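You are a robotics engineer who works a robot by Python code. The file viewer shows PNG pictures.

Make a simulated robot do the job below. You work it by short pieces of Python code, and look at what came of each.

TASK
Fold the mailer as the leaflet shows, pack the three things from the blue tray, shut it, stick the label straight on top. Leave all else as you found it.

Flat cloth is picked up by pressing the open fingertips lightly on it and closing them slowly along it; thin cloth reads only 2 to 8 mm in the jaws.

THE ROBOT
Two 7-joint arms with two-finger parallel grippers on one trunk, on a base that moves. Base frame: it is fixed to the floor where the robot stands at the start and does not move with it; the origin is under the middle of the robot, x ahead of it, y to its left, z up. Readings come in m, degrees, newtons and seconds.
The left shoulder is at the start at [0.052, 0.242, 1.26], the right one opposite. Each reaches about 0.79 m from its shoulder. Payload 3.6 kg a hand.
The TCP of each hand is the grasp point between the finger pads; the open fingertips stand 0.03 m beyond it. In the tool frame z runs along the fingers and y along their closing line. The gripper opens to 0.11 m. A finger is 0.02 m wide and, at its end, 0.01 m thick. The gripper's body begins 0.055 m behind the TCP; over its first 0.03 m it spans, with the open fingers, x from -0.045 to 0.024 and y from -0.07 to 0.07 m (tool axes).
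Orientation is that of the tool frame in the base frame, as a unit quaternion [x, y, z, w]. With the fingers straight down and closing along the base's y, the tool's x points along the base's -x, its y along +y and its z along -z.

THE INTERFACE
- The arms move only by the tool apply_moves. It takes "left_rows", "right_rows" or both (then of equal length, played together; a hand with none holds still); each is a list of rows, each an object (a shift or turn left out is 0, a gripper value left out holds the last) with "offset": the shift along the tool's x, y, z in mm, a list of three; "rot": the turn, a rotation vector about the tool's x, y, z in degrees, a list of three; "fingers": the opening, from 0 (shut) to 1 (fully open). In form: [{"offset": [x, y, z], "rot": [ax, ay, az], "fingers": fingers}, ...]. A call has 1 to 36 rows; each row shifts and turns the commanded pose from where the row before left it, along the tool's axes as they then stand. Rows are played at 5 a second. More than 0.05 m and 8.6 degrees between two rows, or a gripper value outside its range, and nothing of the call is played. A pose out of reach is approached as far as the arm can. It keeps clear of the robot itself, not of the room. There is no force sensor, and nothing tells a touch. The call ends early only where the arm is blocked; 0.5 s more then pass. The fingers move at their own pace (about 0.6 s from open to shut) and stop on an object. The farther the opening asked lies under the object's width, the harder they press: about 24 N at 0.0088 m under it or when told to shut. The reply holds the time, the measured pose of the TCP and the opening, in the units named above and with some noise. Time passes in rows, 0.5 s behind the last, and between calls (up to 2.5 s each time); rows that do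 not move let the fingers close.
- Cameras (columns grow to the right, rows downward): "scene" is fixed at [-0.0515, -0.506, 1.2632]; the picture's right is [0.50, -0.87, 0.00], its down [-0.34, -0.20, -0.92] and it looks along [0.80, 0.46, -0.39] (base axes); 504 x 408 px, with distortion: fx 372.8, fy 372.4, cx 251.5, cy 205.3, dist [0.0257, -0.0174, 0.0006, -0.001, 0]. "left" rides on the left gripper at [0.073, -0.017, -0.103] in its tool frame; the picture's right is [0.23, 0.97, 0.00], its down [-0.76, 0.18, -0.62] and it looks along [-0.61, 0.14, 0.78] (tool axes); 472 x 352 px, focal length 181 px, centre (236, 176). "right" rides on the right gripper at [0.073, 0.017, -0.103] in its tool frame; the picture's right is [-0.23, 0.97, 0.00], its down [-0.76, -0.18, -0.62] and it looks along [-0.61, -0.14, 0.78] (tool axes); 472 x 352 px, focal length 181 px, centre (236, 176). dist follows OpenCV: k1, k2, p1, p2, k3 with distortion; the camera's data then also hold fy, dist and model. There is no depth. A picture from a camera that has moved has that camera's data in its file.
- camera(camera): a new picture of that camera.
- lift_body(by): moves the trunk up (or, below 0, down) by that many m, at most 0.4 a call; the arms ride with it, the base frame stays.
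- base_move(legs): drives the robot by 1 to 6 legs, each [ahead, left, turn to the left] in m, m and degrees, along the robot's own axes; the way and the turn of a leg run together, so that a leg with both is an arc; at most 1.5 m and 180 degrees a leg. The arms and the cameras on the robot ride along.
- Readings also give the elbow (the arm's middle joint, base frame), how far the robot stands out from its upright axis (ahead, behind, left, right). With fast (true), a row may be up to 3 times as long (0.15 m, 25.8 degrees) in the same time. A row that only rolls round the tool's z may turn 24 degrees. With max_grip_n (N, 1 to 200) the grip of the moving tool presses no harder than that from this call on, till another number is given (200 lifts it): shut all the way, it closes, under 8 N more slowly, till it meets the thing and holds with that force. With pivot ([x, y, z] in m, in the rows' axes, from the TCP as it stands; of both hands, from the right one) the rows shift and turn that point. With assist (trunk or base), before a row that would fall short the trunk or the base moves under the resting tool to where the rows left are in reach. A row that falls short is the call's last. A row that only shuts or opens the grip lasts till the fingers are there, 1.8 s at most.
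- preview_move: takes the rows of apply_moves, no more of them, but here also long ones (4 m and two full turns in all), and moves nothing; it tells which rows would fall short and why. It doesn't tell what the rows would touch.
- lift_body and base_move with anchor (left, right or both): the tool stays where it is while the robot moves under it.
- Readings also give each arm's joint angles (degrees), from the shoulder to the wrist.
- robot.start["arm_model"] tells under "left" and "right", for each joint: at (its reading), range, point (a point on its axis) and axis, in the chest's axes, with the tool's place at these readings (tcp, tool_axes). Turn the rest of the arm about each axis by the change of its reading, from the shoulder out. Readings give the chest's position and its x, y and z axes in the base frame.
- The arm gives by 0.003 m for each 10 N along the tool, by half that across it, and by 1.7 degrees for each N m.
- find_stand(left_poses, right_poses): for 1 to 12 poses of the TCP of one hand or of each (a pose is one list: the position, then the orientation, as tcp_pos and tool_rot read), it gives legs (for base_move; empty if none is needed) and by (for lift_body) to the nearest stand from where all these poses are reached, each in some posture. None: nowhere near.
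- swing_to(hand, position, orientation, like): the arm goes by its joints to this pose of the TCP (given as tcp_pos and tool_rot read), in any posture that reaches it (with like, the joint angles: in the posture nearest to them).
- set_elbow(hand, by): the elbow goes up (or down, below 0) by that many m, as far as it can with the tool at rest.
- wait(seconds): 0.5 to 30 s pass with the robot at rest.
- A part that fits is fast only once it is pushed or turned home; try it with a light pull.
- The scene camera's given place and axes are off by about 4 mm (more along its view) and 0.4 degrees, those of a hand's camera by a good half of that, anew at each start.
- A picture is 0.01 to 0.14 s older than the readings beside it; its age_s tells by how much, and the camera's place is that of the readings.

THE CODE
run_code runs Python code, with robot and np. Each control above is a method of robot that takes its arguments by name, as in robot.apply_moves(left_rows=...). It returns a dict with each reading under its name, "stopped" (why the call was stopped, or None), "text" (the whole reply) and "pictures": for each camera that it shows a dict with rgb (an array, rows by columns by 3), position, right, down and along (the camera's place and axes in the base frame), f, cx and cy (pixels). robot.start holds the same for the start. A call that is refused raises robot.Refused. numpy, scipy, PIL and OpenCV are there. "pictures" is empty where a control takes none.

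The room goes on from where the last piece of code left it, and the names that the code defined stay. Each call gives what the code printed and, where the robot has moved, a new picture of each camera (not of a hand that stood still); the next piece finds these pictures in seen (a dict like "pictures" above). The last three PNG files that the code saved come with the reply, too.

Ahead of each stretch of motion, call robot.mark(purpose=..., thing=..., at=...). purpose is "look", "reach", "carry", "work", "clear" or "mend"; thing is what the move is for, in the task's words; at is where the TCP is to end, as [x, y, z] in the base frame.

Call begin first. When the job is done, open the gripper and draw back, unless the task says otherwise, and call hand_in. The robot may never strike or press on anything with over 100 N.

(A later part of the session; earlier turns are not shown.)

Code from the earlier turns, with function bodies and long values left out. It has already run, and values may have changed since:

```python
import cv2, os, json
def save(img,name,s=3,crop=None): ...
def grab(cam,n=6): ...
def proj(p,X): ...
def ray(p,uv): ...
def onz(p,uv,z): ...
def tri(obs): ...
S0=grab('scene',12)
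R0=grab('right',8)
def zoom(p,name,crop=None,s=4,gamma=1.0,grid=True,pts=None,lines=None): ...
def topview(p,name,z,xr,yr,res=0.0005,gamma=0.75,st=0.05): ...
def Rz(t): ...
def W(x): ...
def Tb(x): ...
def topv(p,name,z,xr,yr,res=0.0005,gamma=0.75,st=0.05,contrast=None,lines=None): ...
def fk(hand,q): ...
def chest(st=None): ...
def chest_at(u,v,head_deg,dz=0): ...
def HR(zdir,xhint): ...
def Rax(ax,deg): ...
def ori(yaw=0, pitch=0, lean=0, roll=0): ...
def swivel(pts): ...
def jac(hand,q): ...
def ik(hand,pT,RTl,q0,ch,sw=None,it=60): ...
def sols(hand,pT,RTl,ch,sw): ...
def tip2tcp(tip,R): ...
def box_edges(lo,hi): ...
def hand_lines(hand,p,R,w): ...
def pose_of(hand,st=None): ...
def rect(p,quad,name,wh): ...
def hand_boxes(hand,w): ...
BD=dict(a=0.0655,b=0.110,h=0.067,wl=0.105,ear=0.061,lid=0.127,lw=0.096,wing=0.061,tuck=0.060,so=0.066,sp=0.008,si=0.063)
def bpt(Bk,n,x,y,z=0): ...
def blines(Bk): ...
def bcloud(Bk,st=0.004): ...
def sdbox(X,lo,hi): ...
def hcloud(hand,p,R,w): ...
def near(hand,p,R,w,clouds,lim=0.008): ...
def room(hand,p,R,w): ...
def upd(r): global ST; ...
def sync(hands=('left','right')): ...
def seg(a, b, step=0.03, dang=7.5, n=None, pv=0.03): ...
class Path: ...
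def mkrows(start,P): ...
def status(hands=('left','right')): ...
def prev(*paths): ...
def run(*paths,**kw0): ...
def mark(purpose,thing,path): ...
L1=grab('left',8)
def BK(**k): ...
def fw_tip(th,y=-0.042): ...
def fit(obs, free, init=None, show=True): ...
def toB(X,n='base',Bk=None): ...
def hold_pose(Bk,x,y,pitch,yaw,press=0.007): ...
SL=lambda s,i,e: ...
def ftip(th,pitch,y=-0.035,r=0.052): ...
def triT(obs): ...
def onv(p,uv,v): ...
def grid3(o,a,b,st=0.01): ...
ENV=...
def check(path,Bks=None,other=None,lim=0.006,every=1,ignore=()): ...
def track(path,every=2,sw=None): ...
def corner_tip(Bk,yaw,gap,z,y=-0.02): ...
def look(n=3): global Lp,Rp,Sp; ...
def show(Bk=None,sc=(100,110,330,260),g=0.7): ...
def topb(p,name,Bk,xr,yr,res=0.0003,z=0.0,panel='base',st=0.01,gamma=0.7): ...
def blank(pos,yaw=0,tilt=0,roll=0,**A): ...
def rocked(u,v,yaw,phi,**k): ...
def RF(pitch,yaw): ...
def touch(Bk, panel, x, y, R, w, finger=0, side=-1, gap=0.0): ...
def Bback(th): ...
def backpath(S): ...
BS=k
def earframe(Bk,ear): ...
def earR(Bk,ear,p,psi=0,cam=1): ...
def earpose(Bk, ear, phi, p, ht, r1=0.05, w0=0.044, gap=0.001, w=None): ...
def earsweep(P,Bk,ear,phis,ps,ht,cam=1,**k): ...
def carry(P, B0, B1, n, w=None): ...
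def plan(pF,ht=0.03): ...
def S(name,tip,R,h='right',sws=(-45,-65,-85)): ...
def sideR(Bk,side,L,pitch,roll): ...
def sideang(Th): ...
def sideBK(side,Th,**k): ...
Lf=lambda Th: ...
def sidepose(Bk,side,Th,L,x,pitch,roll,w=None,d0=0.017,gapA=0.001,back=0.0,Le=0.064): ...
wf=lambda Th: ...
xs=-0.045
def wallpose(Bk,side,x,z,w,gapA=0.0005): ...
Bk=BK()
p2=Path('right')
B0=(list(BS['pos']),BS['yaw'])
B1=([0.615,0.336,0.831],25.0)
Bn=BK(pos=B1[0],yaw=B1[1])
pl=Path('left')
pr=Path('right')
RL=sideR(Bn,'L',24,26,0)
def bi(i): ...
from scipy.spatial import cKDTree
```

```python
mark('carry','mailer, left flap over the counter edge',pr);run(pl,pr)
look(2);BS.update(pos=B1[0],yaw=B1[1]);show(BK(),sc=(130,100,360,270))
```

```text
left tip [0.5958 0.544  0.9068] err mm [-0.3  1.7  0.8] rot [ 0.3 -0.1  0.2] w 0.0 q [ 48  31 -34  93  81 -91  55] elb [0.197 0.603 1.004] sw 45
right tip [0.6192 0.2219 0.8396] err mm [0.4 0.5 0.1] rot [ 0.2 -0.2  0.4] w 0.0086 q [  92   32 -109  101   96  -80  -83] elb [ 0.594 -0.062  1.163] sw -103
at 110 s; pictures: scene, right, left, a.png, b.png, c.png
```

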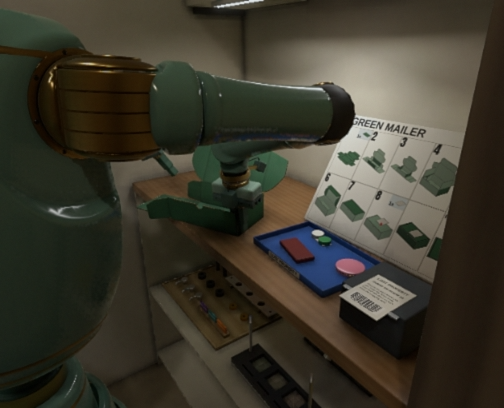

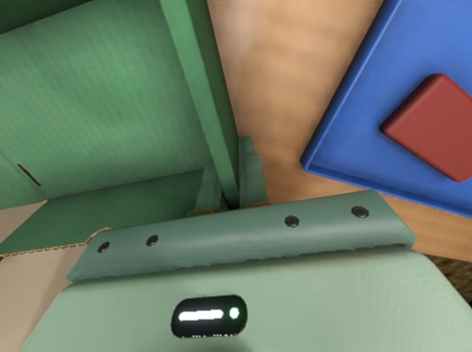

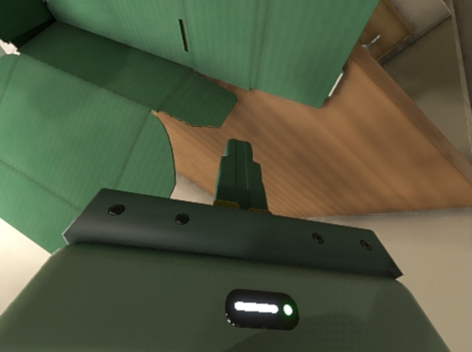

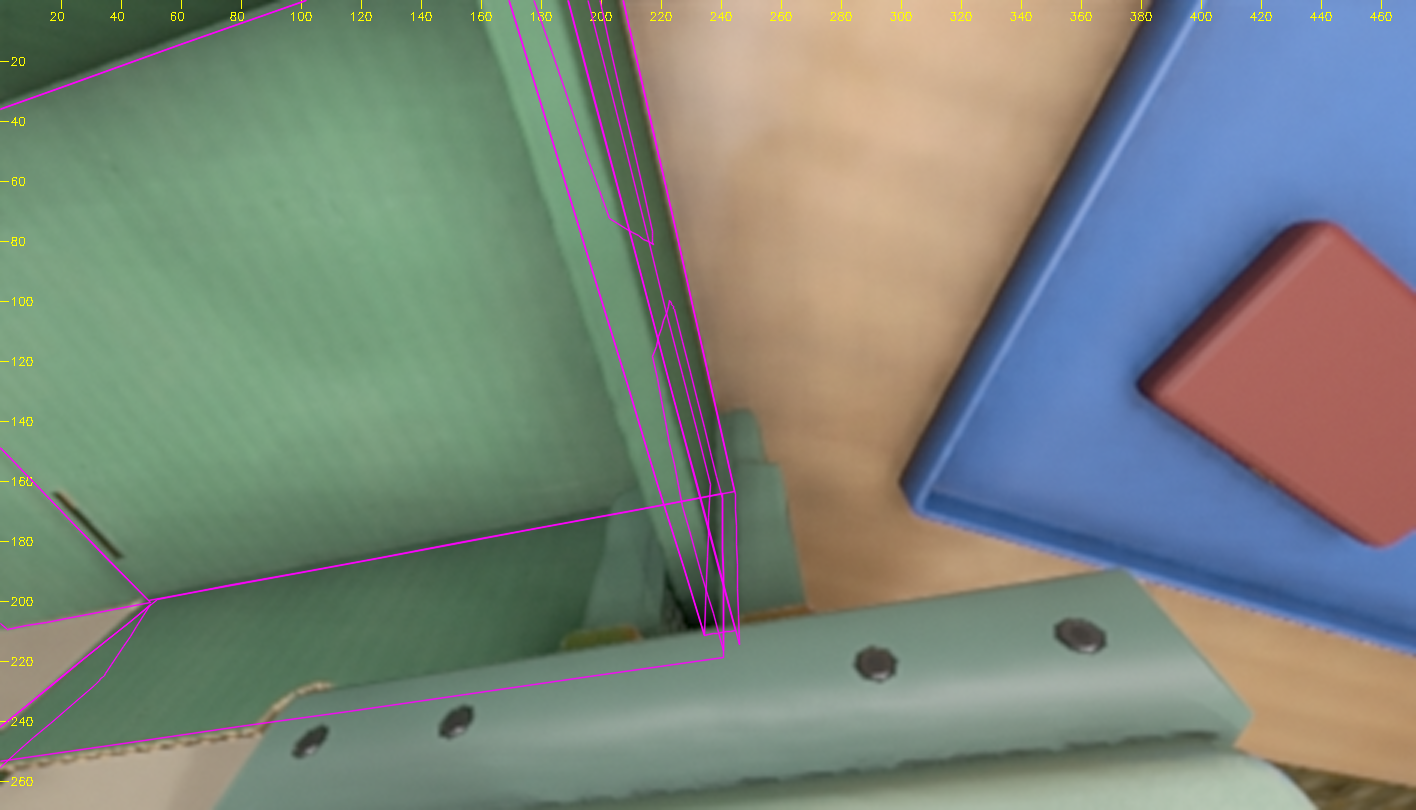

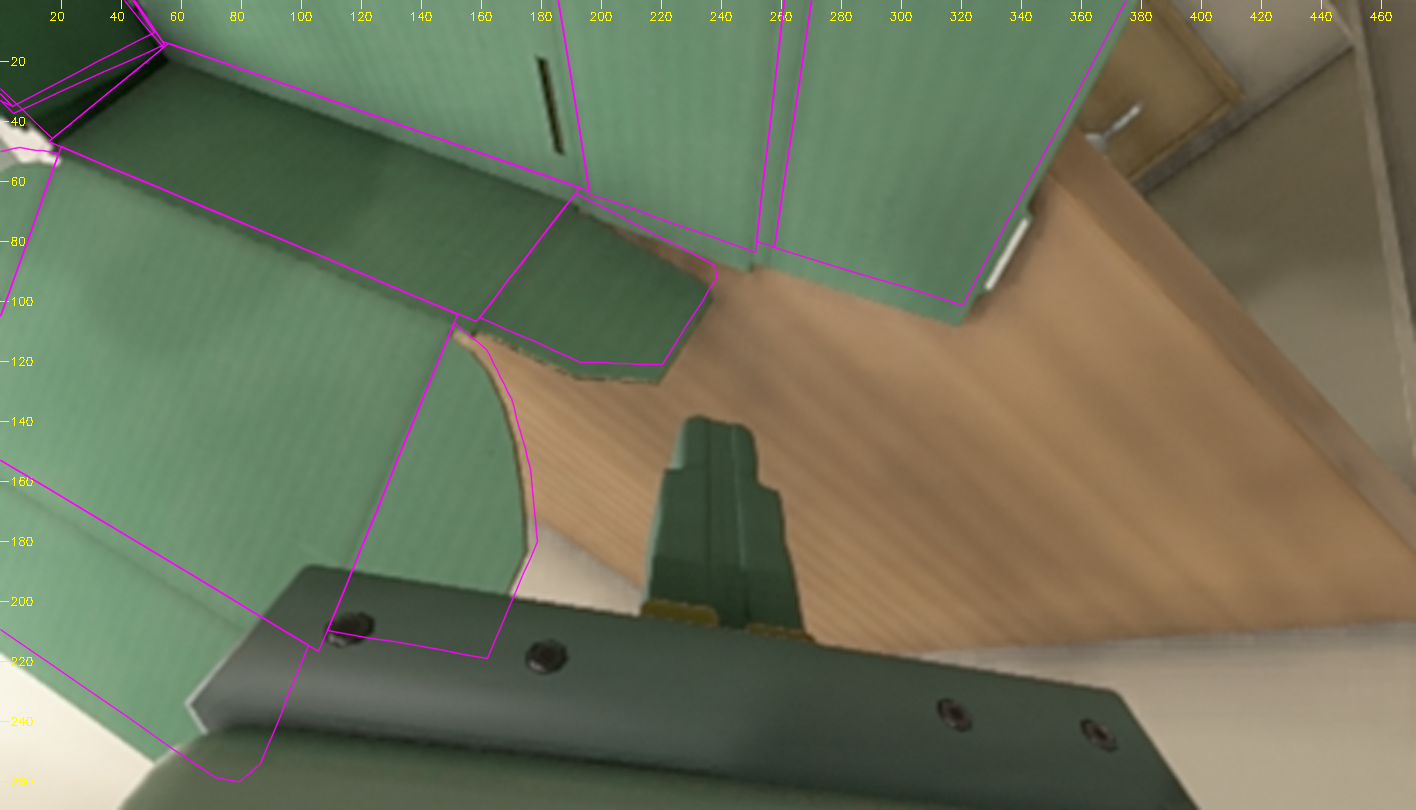

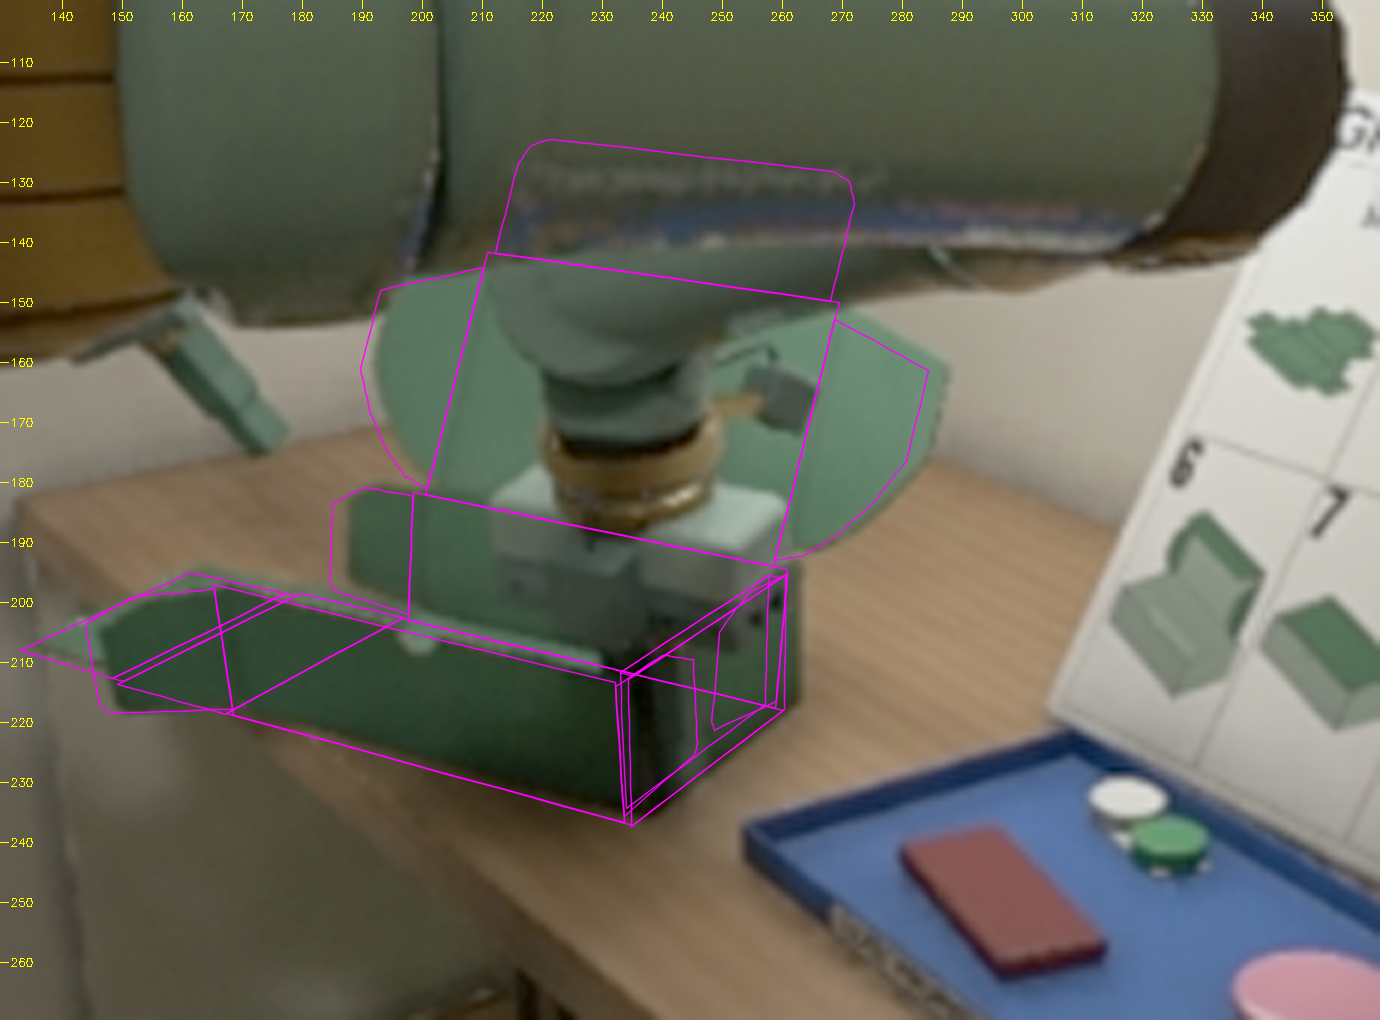

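```python
Sx=dict(Rtray=Rp)
Bk=BK()
pr=Path('right').to(d=Bk['base'][0]@[0,0.002,0.002],w=0.028,n=1).hold(1).to(d=Bk['base'][0]@[0,0.003,0.03],n=2)
mark('clear','right side wall of the mailer',pr);run(pr)
look(2);show(BK(),sc=(130,100,360,270))
```

```text
right tip [0.6173 0.2261 0.8732] err mm [0.6 0.2 1.7] rot [-0.  -0.   0.3] w 0.0281 q [  96   32 -108  103  101  -83  -82] elb [ 0.6   -0.061  1.182] sw -104
at 112 s; pictures: scene, right, a.png, b.png, c.png
```

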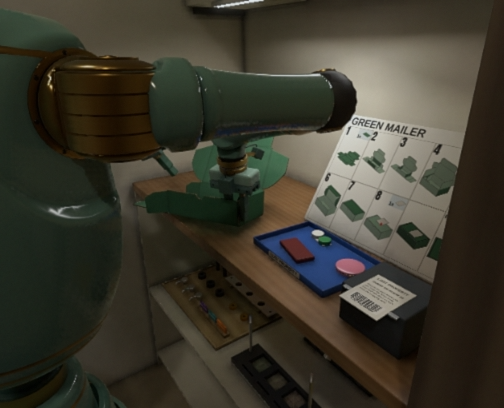

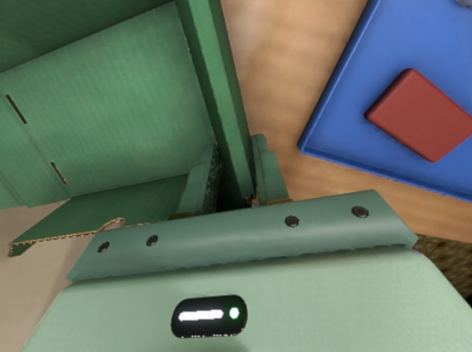

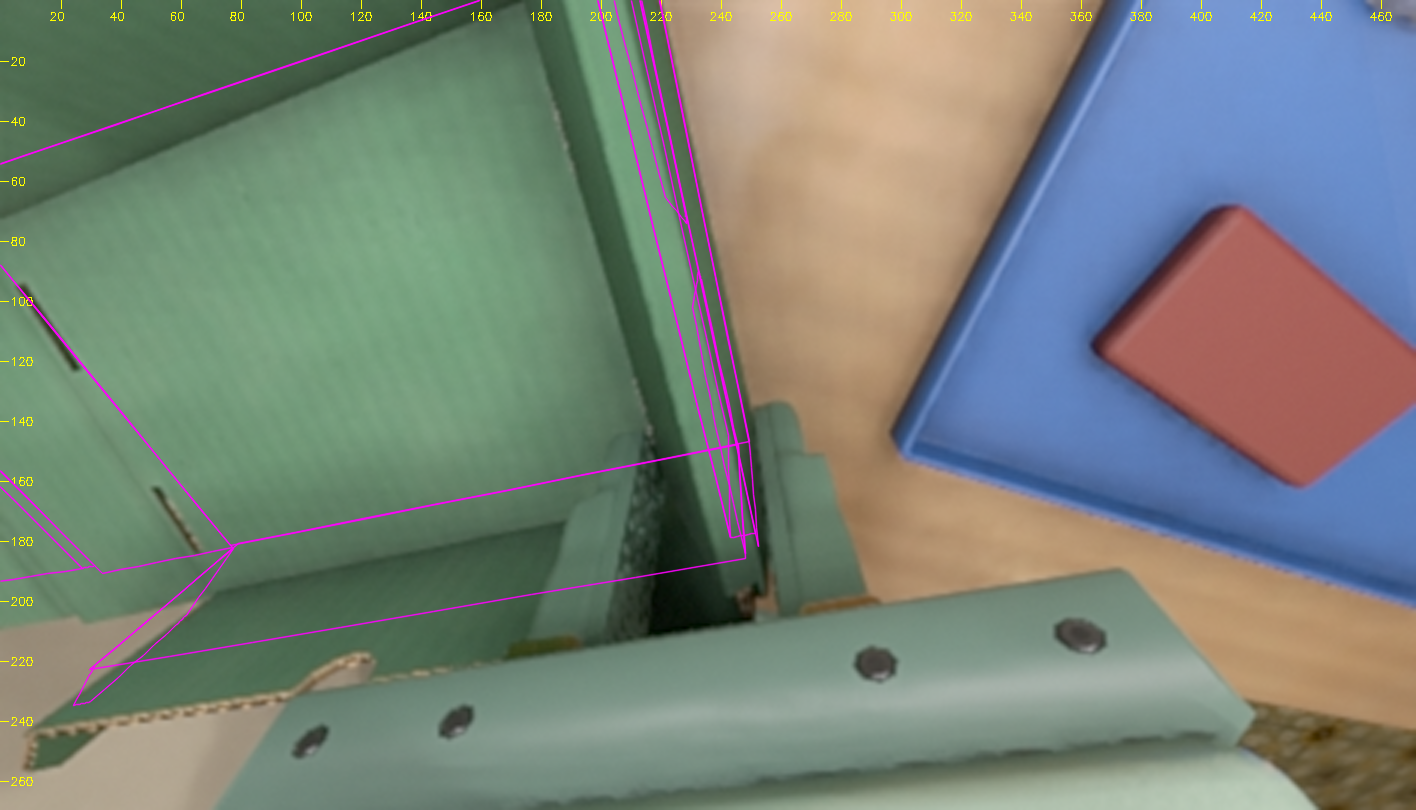

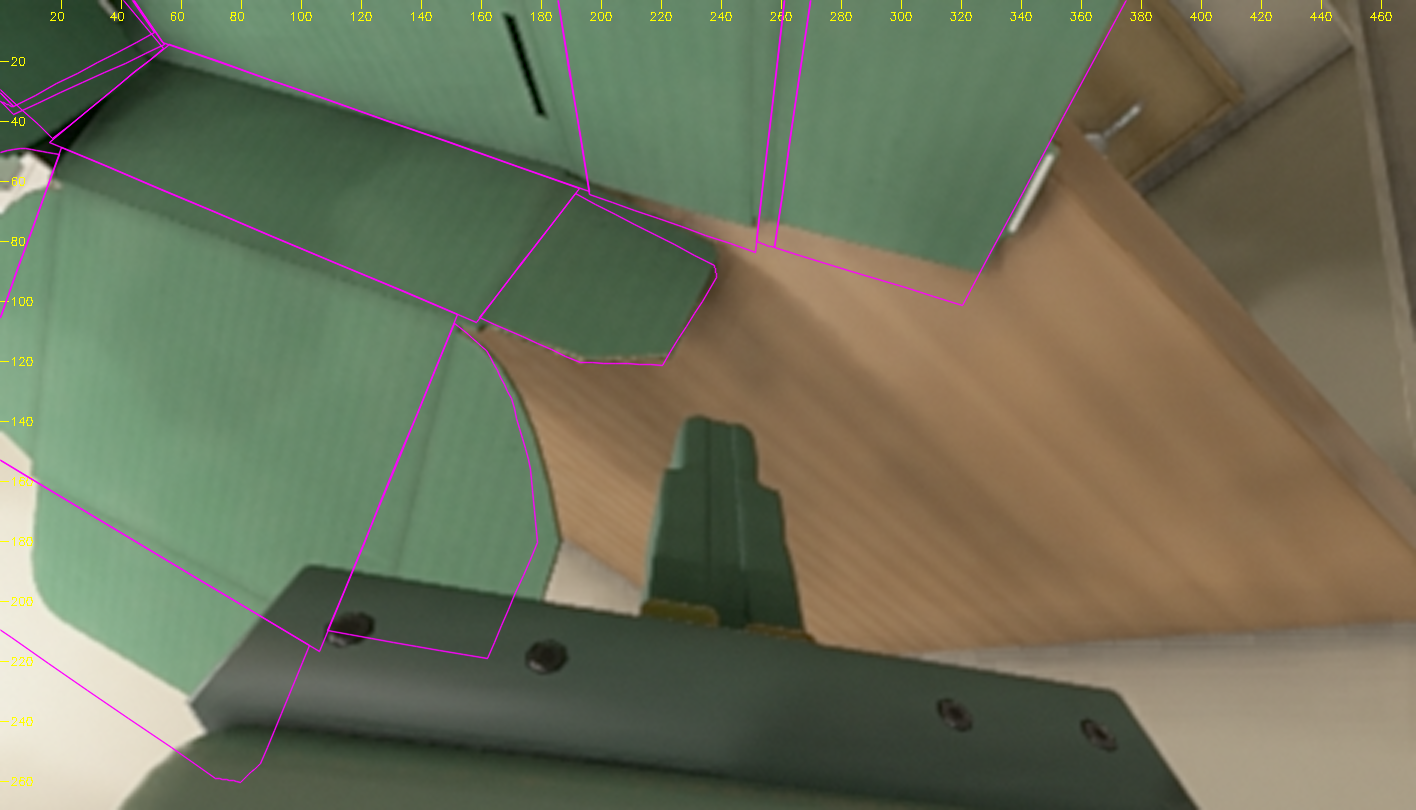

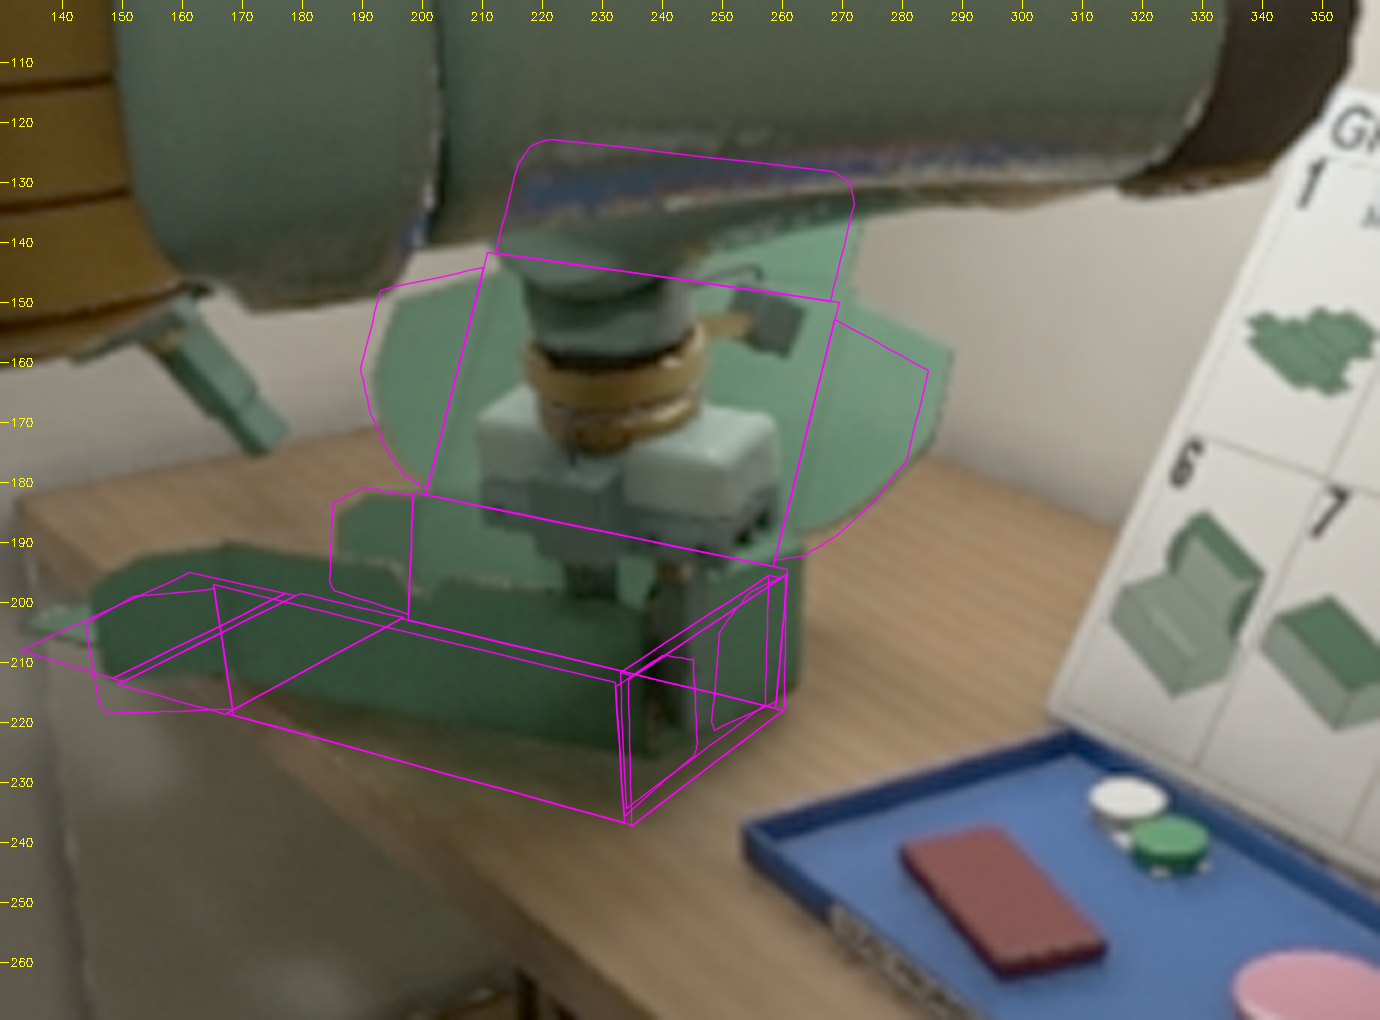

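```python
look(8)
def enh(p,name,crop,s,lo=2,hi=98):
    img=(p['f32'] if 'f32' in p else p['rgb'].astype(np.float32))
    g=img[crop[1]:crop[3],crop[0]:crop[2]].mean(2);hp=g-cv2.GaussianBlur(g,(0,0),6)
    q=dict(p);o=np.zeros_like(img);o[crop[1]:crop[3],crop[0]:crop[2]]=np.clip(128+hp*14,0,255)[...,None];q['f32']=o
    zoom(q,name,crop,s)
enh(Lp,'a.png',(160,0,380,110),6)
zoom(Rp,'b.png',(160,0,280,215),6,0.6)
zoom(Lp,'c.png',(0,0,90,80),12,0.45)
```

```text
at 112 s; pictures: a.png, b.png, c.png
```

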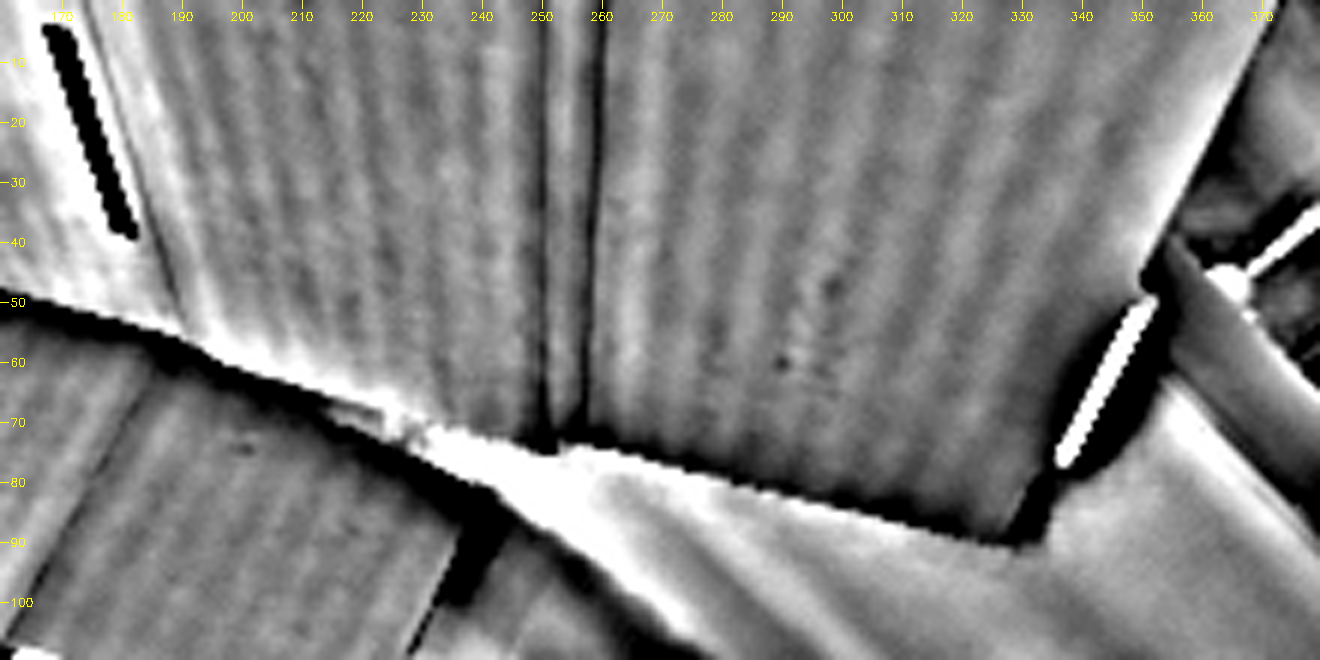

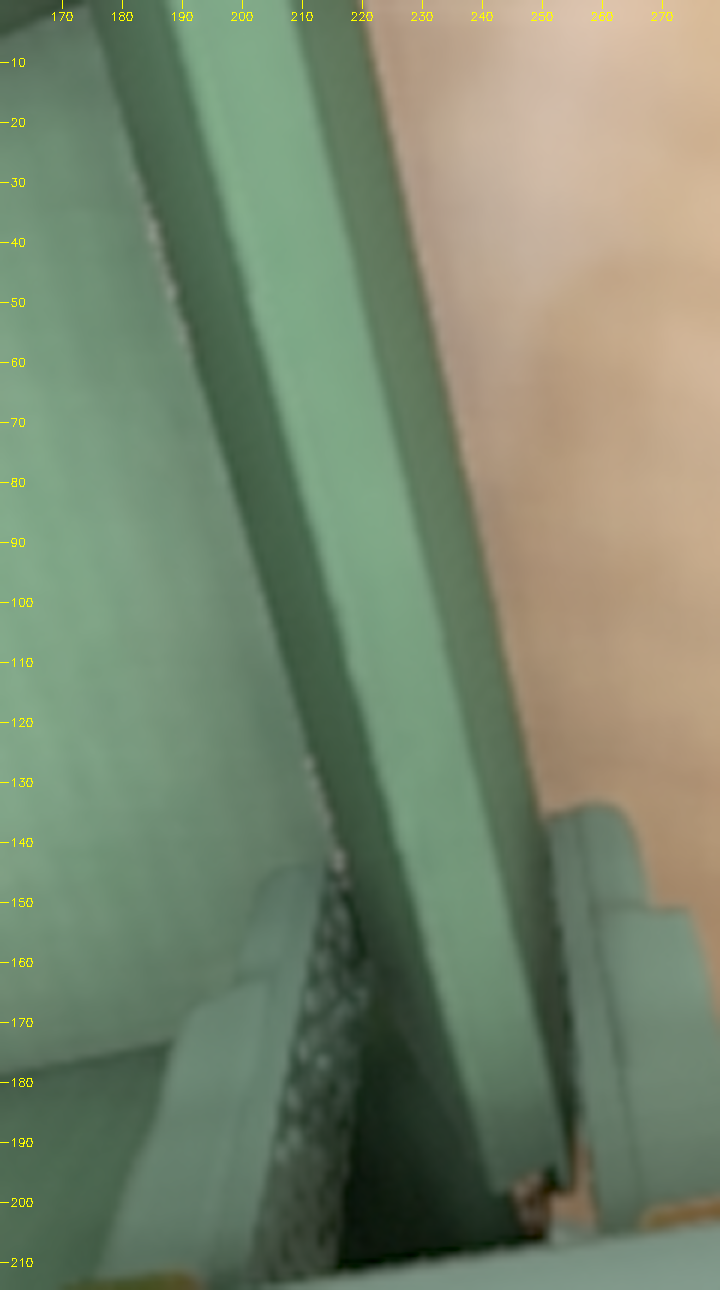

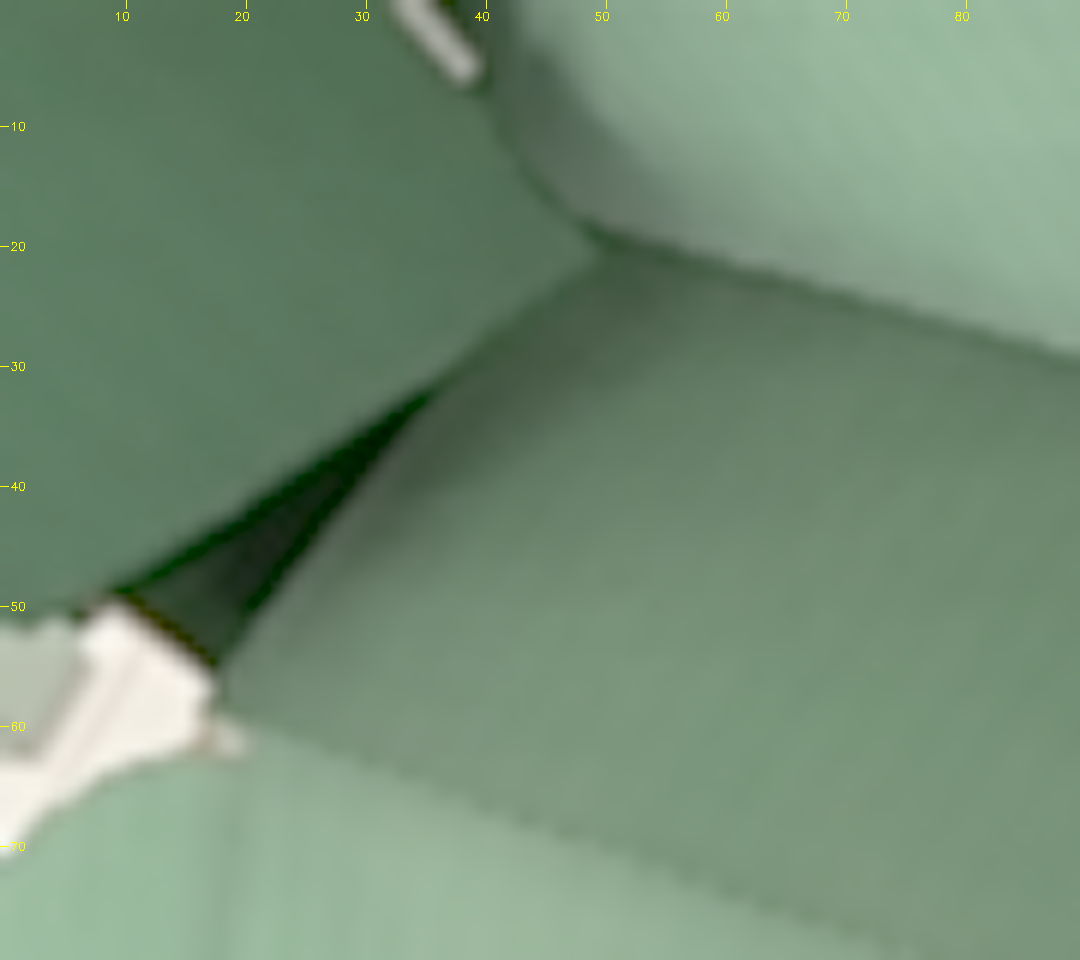

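```python
obs=[(Lp,(169,4.8),'base',0.021,0.103,0.0015),(Lp,(180.7,38.8),'base',0.047,0.103,0.0015),
(Rp,(7,94.5),'base',0.047,0.103,0.0015),(Rp,(25.5,122.5),'base',0.021,0.103,0.0015),(Rp,(51.5,162),'base',-0.021,0.103,0.0015),(Rp,(66,183.5),'base',-0.047,0.103,0.0015),
(Lp,(191,57.5),'base',0.0635,0.109,0.0015),(Lp,(251,75.5),'SL',0.066,-0.0655,0.0015),(Rp,(28,207),'SL',0.066,0.0655,0.0015),(Lp,(19,60),'B',0.0655,-0.0975,0.0015),(Lp,(152,107.5),'B',0.0655,0.0975,0.0015)]
k=fit(obs,['u','v','z','yaw','tilt','roll','B'],dict(tilt=-8,roll=-4))
Bt=blank(**k)
def onpanel(p,uv,Bk,n,z=0.0015):
    R_,p_,_=Bk[n];o=Tb(p['position']);X1=Tb(onz(p,uv,0.5));d=X1-o
    t=((p_+R_[:,2]*z-o)@R_[:,2])/(d@R_[:,2]);return R_.T@(o+t*d-p_)
for nm,uv in [('slot',(170.5,10)),('slot',(178.5,33)),('crease',(176,8)),('crease',(188.5,48)),('s1',(250.4,8)),('s1',(250.3,60)),('s2',(259.4,8)),('s2',(257.6,60)),('end',(370.5,8)),('end',(352,41)),('end',(332,84)),('tab',(352.5,51)),('tab',(338.5,77)),('tabin',(350,50)),('tabin',(335.8,76))]:
    print(nm,onpanel(Lp,uv,Bt,'base').round(4))
zoom(Lp,'a.png',(160,0,200,60),20,1.0);zoom(Lp,'b.png',(320,30,370,95),16,1.0)
```

```text
{'u': np.float64(610.9), 'v': np.float64(331.4), 'z': np.float64(846.9), 'yaw': np.float64(26.7), 'tilt': np.float64(-6.5), 'roll': np.float64(-2.1), 'B': np.float64(77.5)} res [ 0.2 -3.4 -0.7 -2.1 -6.4 -1.2 -4.2 -0.6 -1.5 -0.5 -0.7 -0.8 -0.6 -1.7 -0.6 -1.2  0.9 -1.1  0.5 -0.7  0.3 -0.5]
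slot [0.0268 0.1016 0.0015]
slot [0.0439 0.1026 0.0015]
crease [0.0245 0.108  0.0015]
crease [0.0558 0.1094 0.0015]
s1 [0.0148 0.1735 0.0015]
s1 [0.0517 0.1745 0.0015]
s2 [0.0138 0.1802 0.0015]
s2 [0.05   0.1813 0.0015]
end [0.0041 0.2461 0.0015]
end [0.0215 0.2453 0.0015]
end [0.0539 0.2466 0.0015]
tab [0.0271 0.2485 0.0015]
tab [0.0469 0.2485 0.0015]
tabin [0.0269 0.2468 0.0015]
tabin [0.0467 0.2463 0.0015]
at 112 s; pictures: a.png, b.png
```

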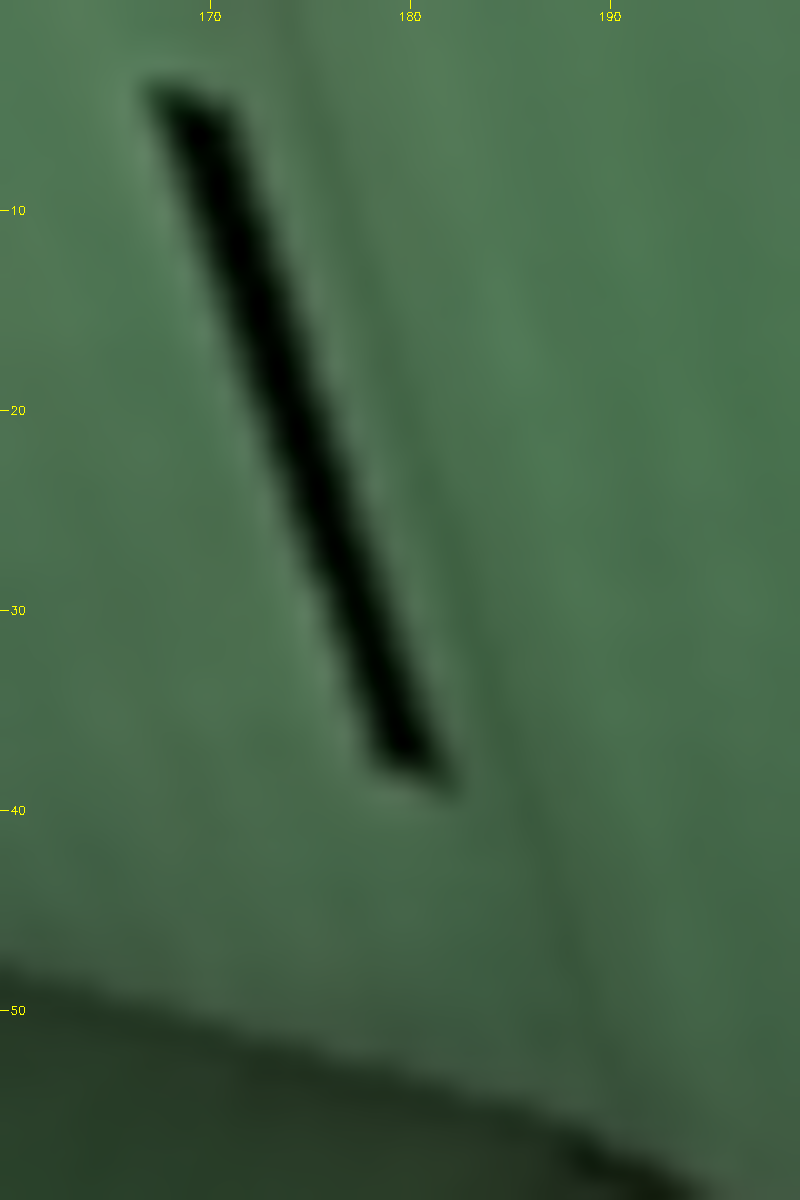

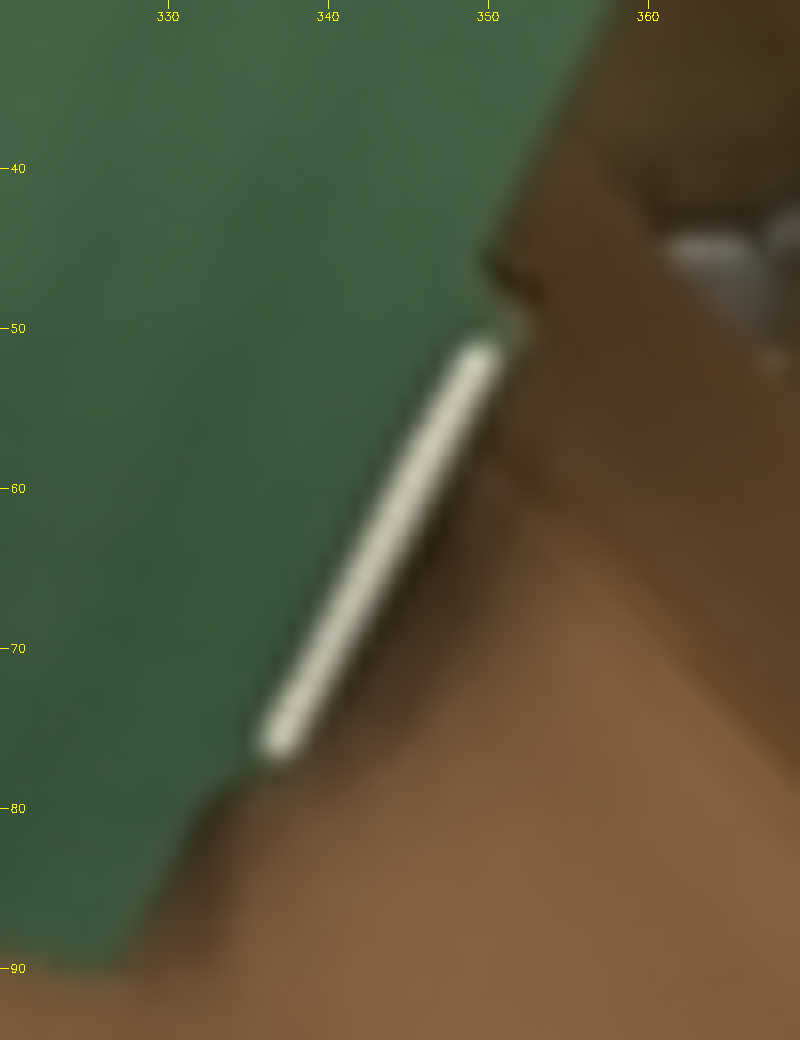

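```python
for nm in ['R0','L1','R1','R2','L2','L0']:
    p=globals()[nm];c=proj(p,W(np.array([[0.811,0.189,0.83],[0.959,0.19,1.097],[0.88,-0.2,0.96]])));print(nm,c.round(),Tb(p['position']).round(2))
zoom(S0,'a.png',(300,105,470,270),8,1.0)
zoom(R0,'b.png',(0,100,240,352),5,0.9)
zoom(L1,'c.png',(0,40,200,260),6,0.9)
```

```text
R0 [[233. 217.]
 [218. 356.]
 [ 56. 259.]] [0.41 0.11 1.16]
L1 [[172. 153.]
 [161. 235.]
 [ 40. 174.]] [0.22 0.32 1.05]
R1 [[265. 193.]
 [290. 330.]
 [130. 271.]] [0.42 0.19 1.11]
R2 [[162. 191.]
 [173. 384.]
 [ -9. 293.]] [0.57 0.38 1.05]
L2 [[  73.  136.]
 [  71.  251.]
 [-128.  167.]] [0.37 0.51 0.99]
L0 [[  26.  219.]
 [-120.  390.]
 [-455.  210.]] [0.21 0.37 1.11]
at 112 s; pictures: a.png, b.png, c.png
```

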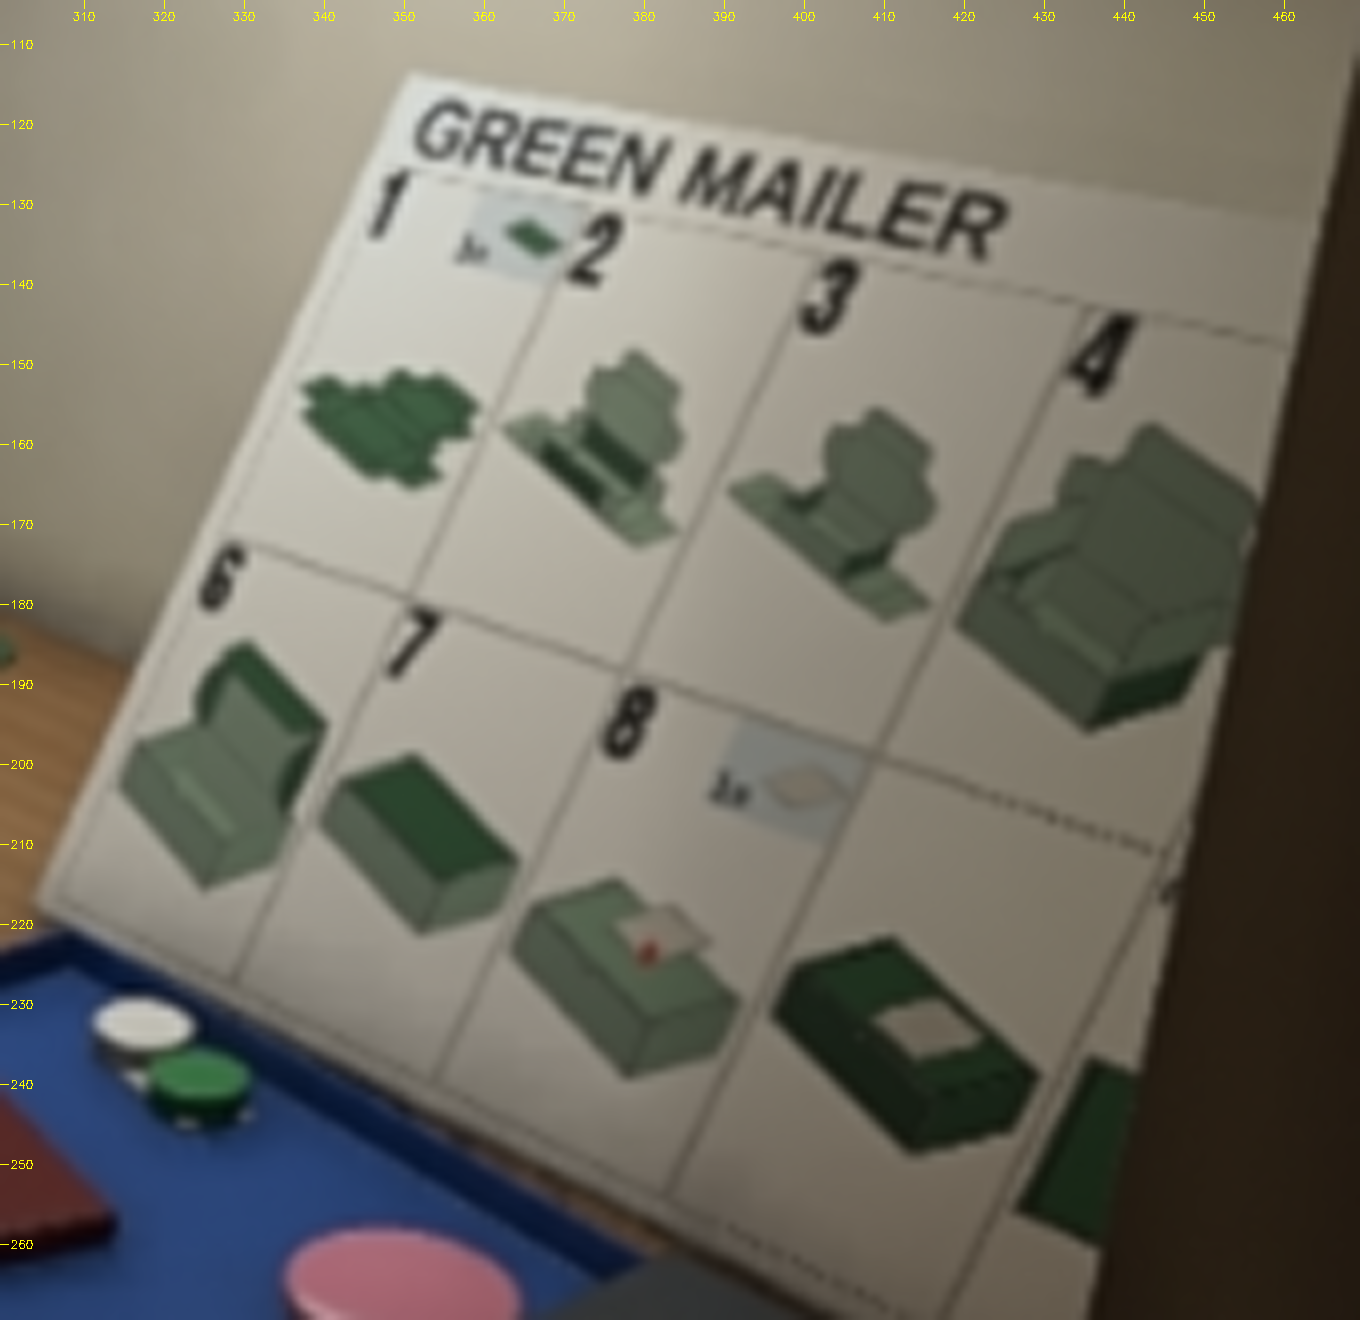

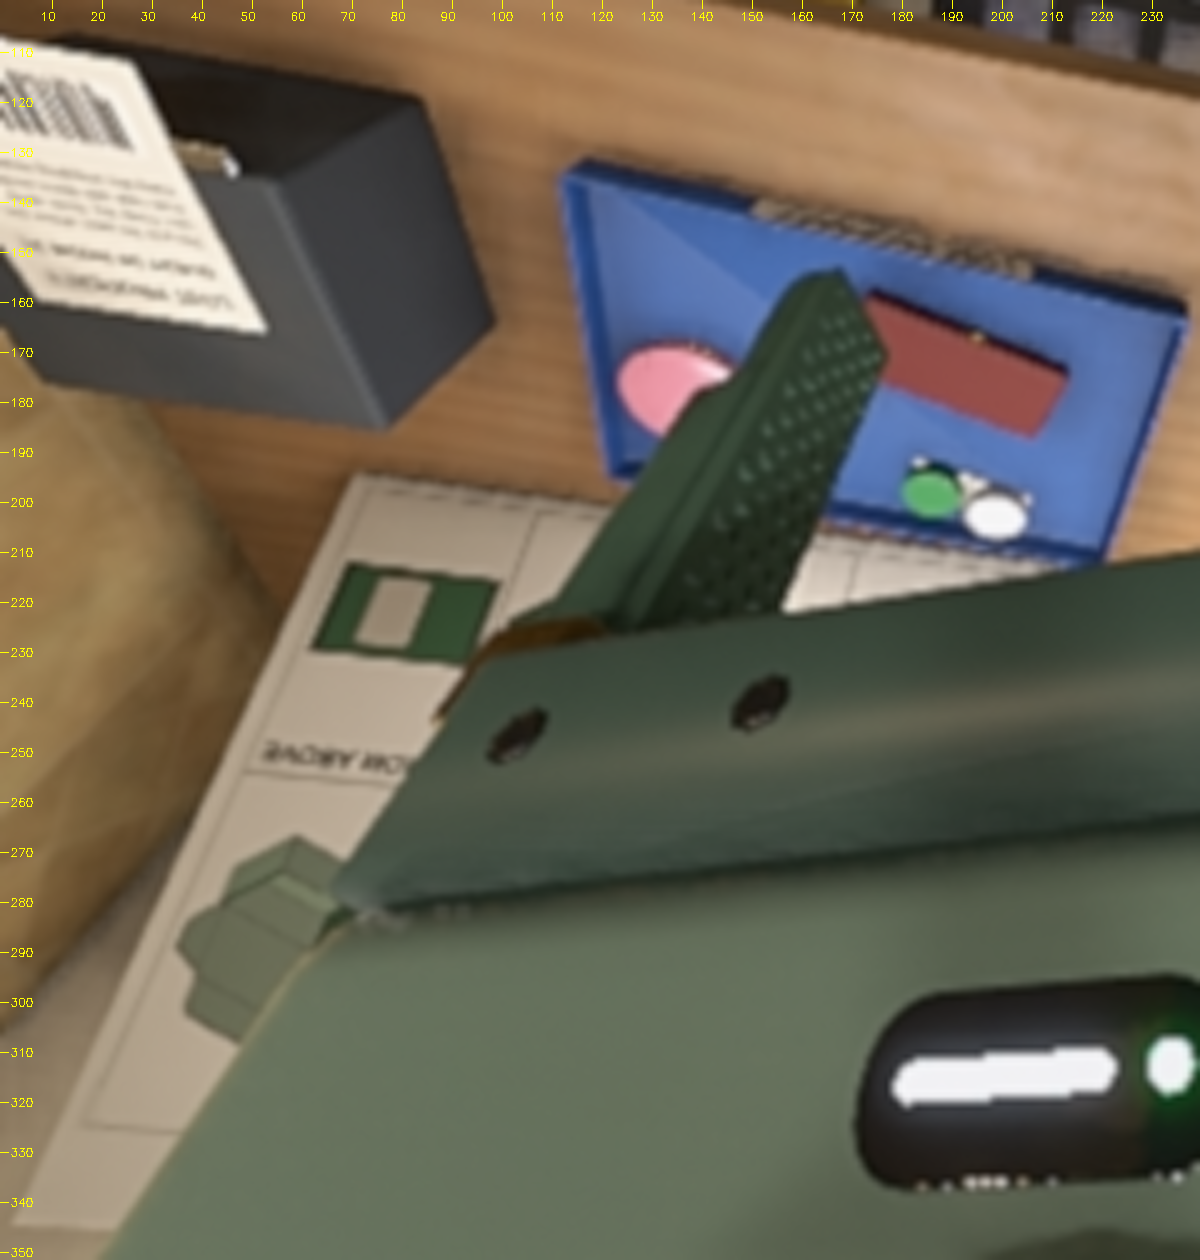

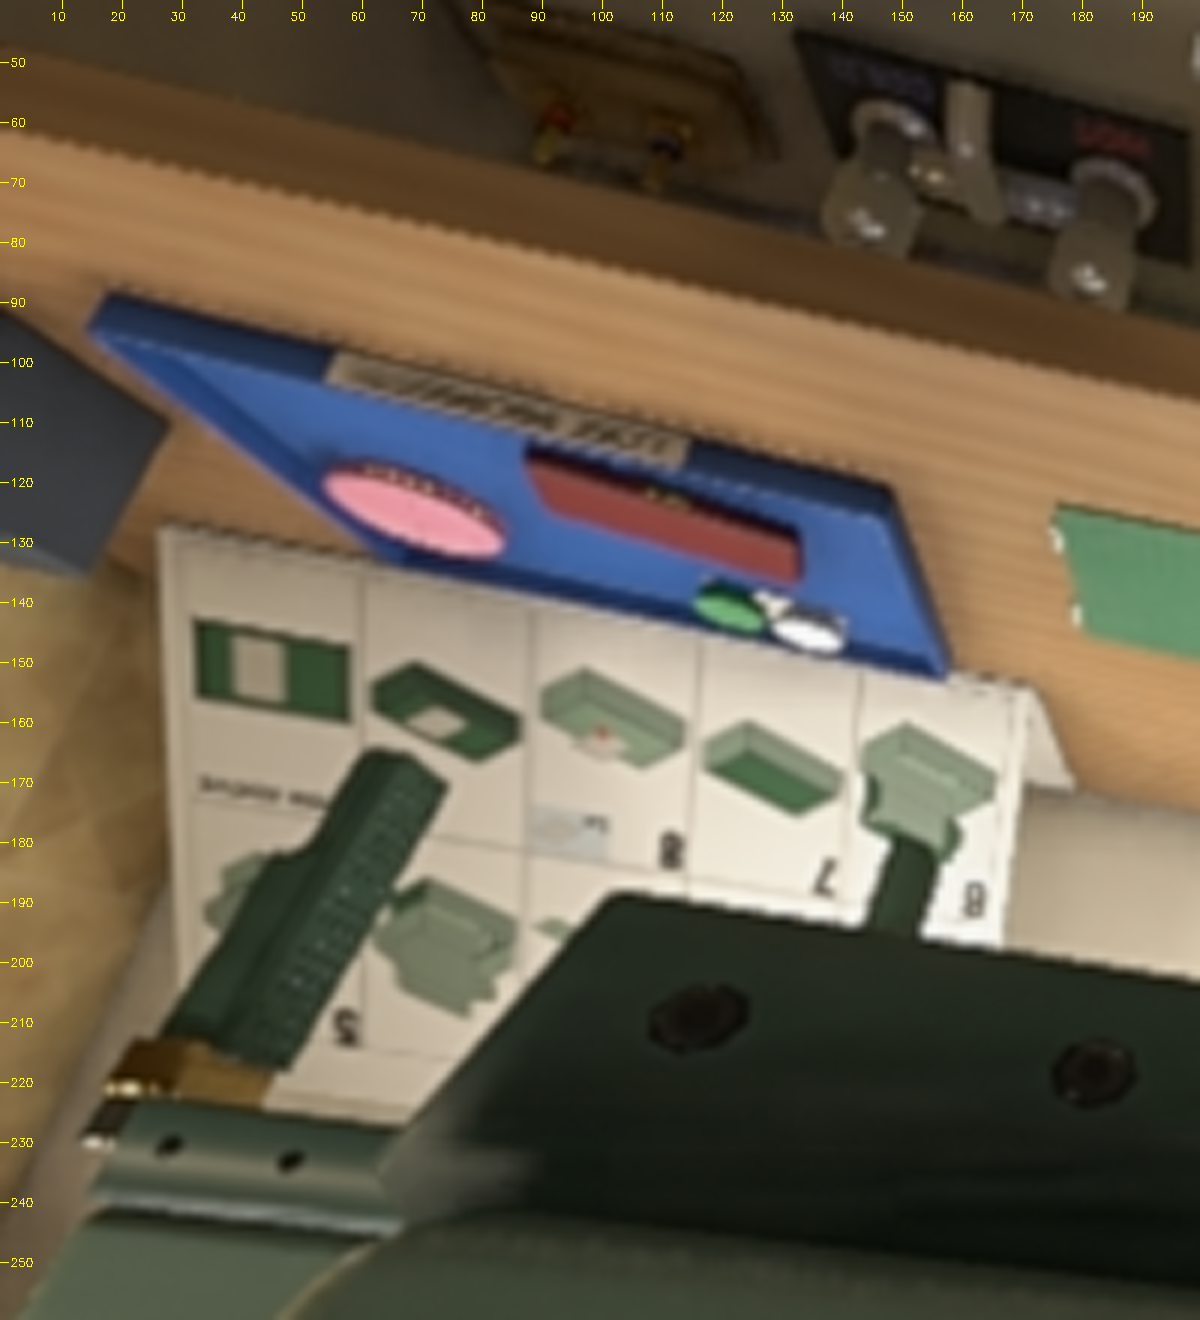

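```python
BD.update(so=0.0655,sp=0.0068,si=0.064)
Bk=BK()
print(toB(pose_of('right')[0]+0.03*pose_of('right')[1][:,2],'base',Bt))
pr=Path('right').to(wallpose(Bk,'R',xs,0.012,0.028,0.001),n=3).to(wallpose(Bk,'R',xs,0.012,0.02,0.001),w=0.018,n=1).to(wallpose(Bk,'R',xs,0.012,0.0105),w=0.0,n=1).hold(2)
mark('mend','right side wall of the mailer',pr);run(pr)
look(3);show(BK(),sc=(130,100,360,270))
```

```text
[-0.0444 -0.0977  0.0179]
right tip [0.6185 0.2202 0.8449] err mm [-0.4 -0.9  1.9] rot [ 0.   0.  -0.1] w 0.0088 q [  92   32 -108  102   97  -81  -82] elb [ 0.597 -0.064  1.163] sw -103
at 114 s; pictures: scene, right, a.png, b.png, c.png
```

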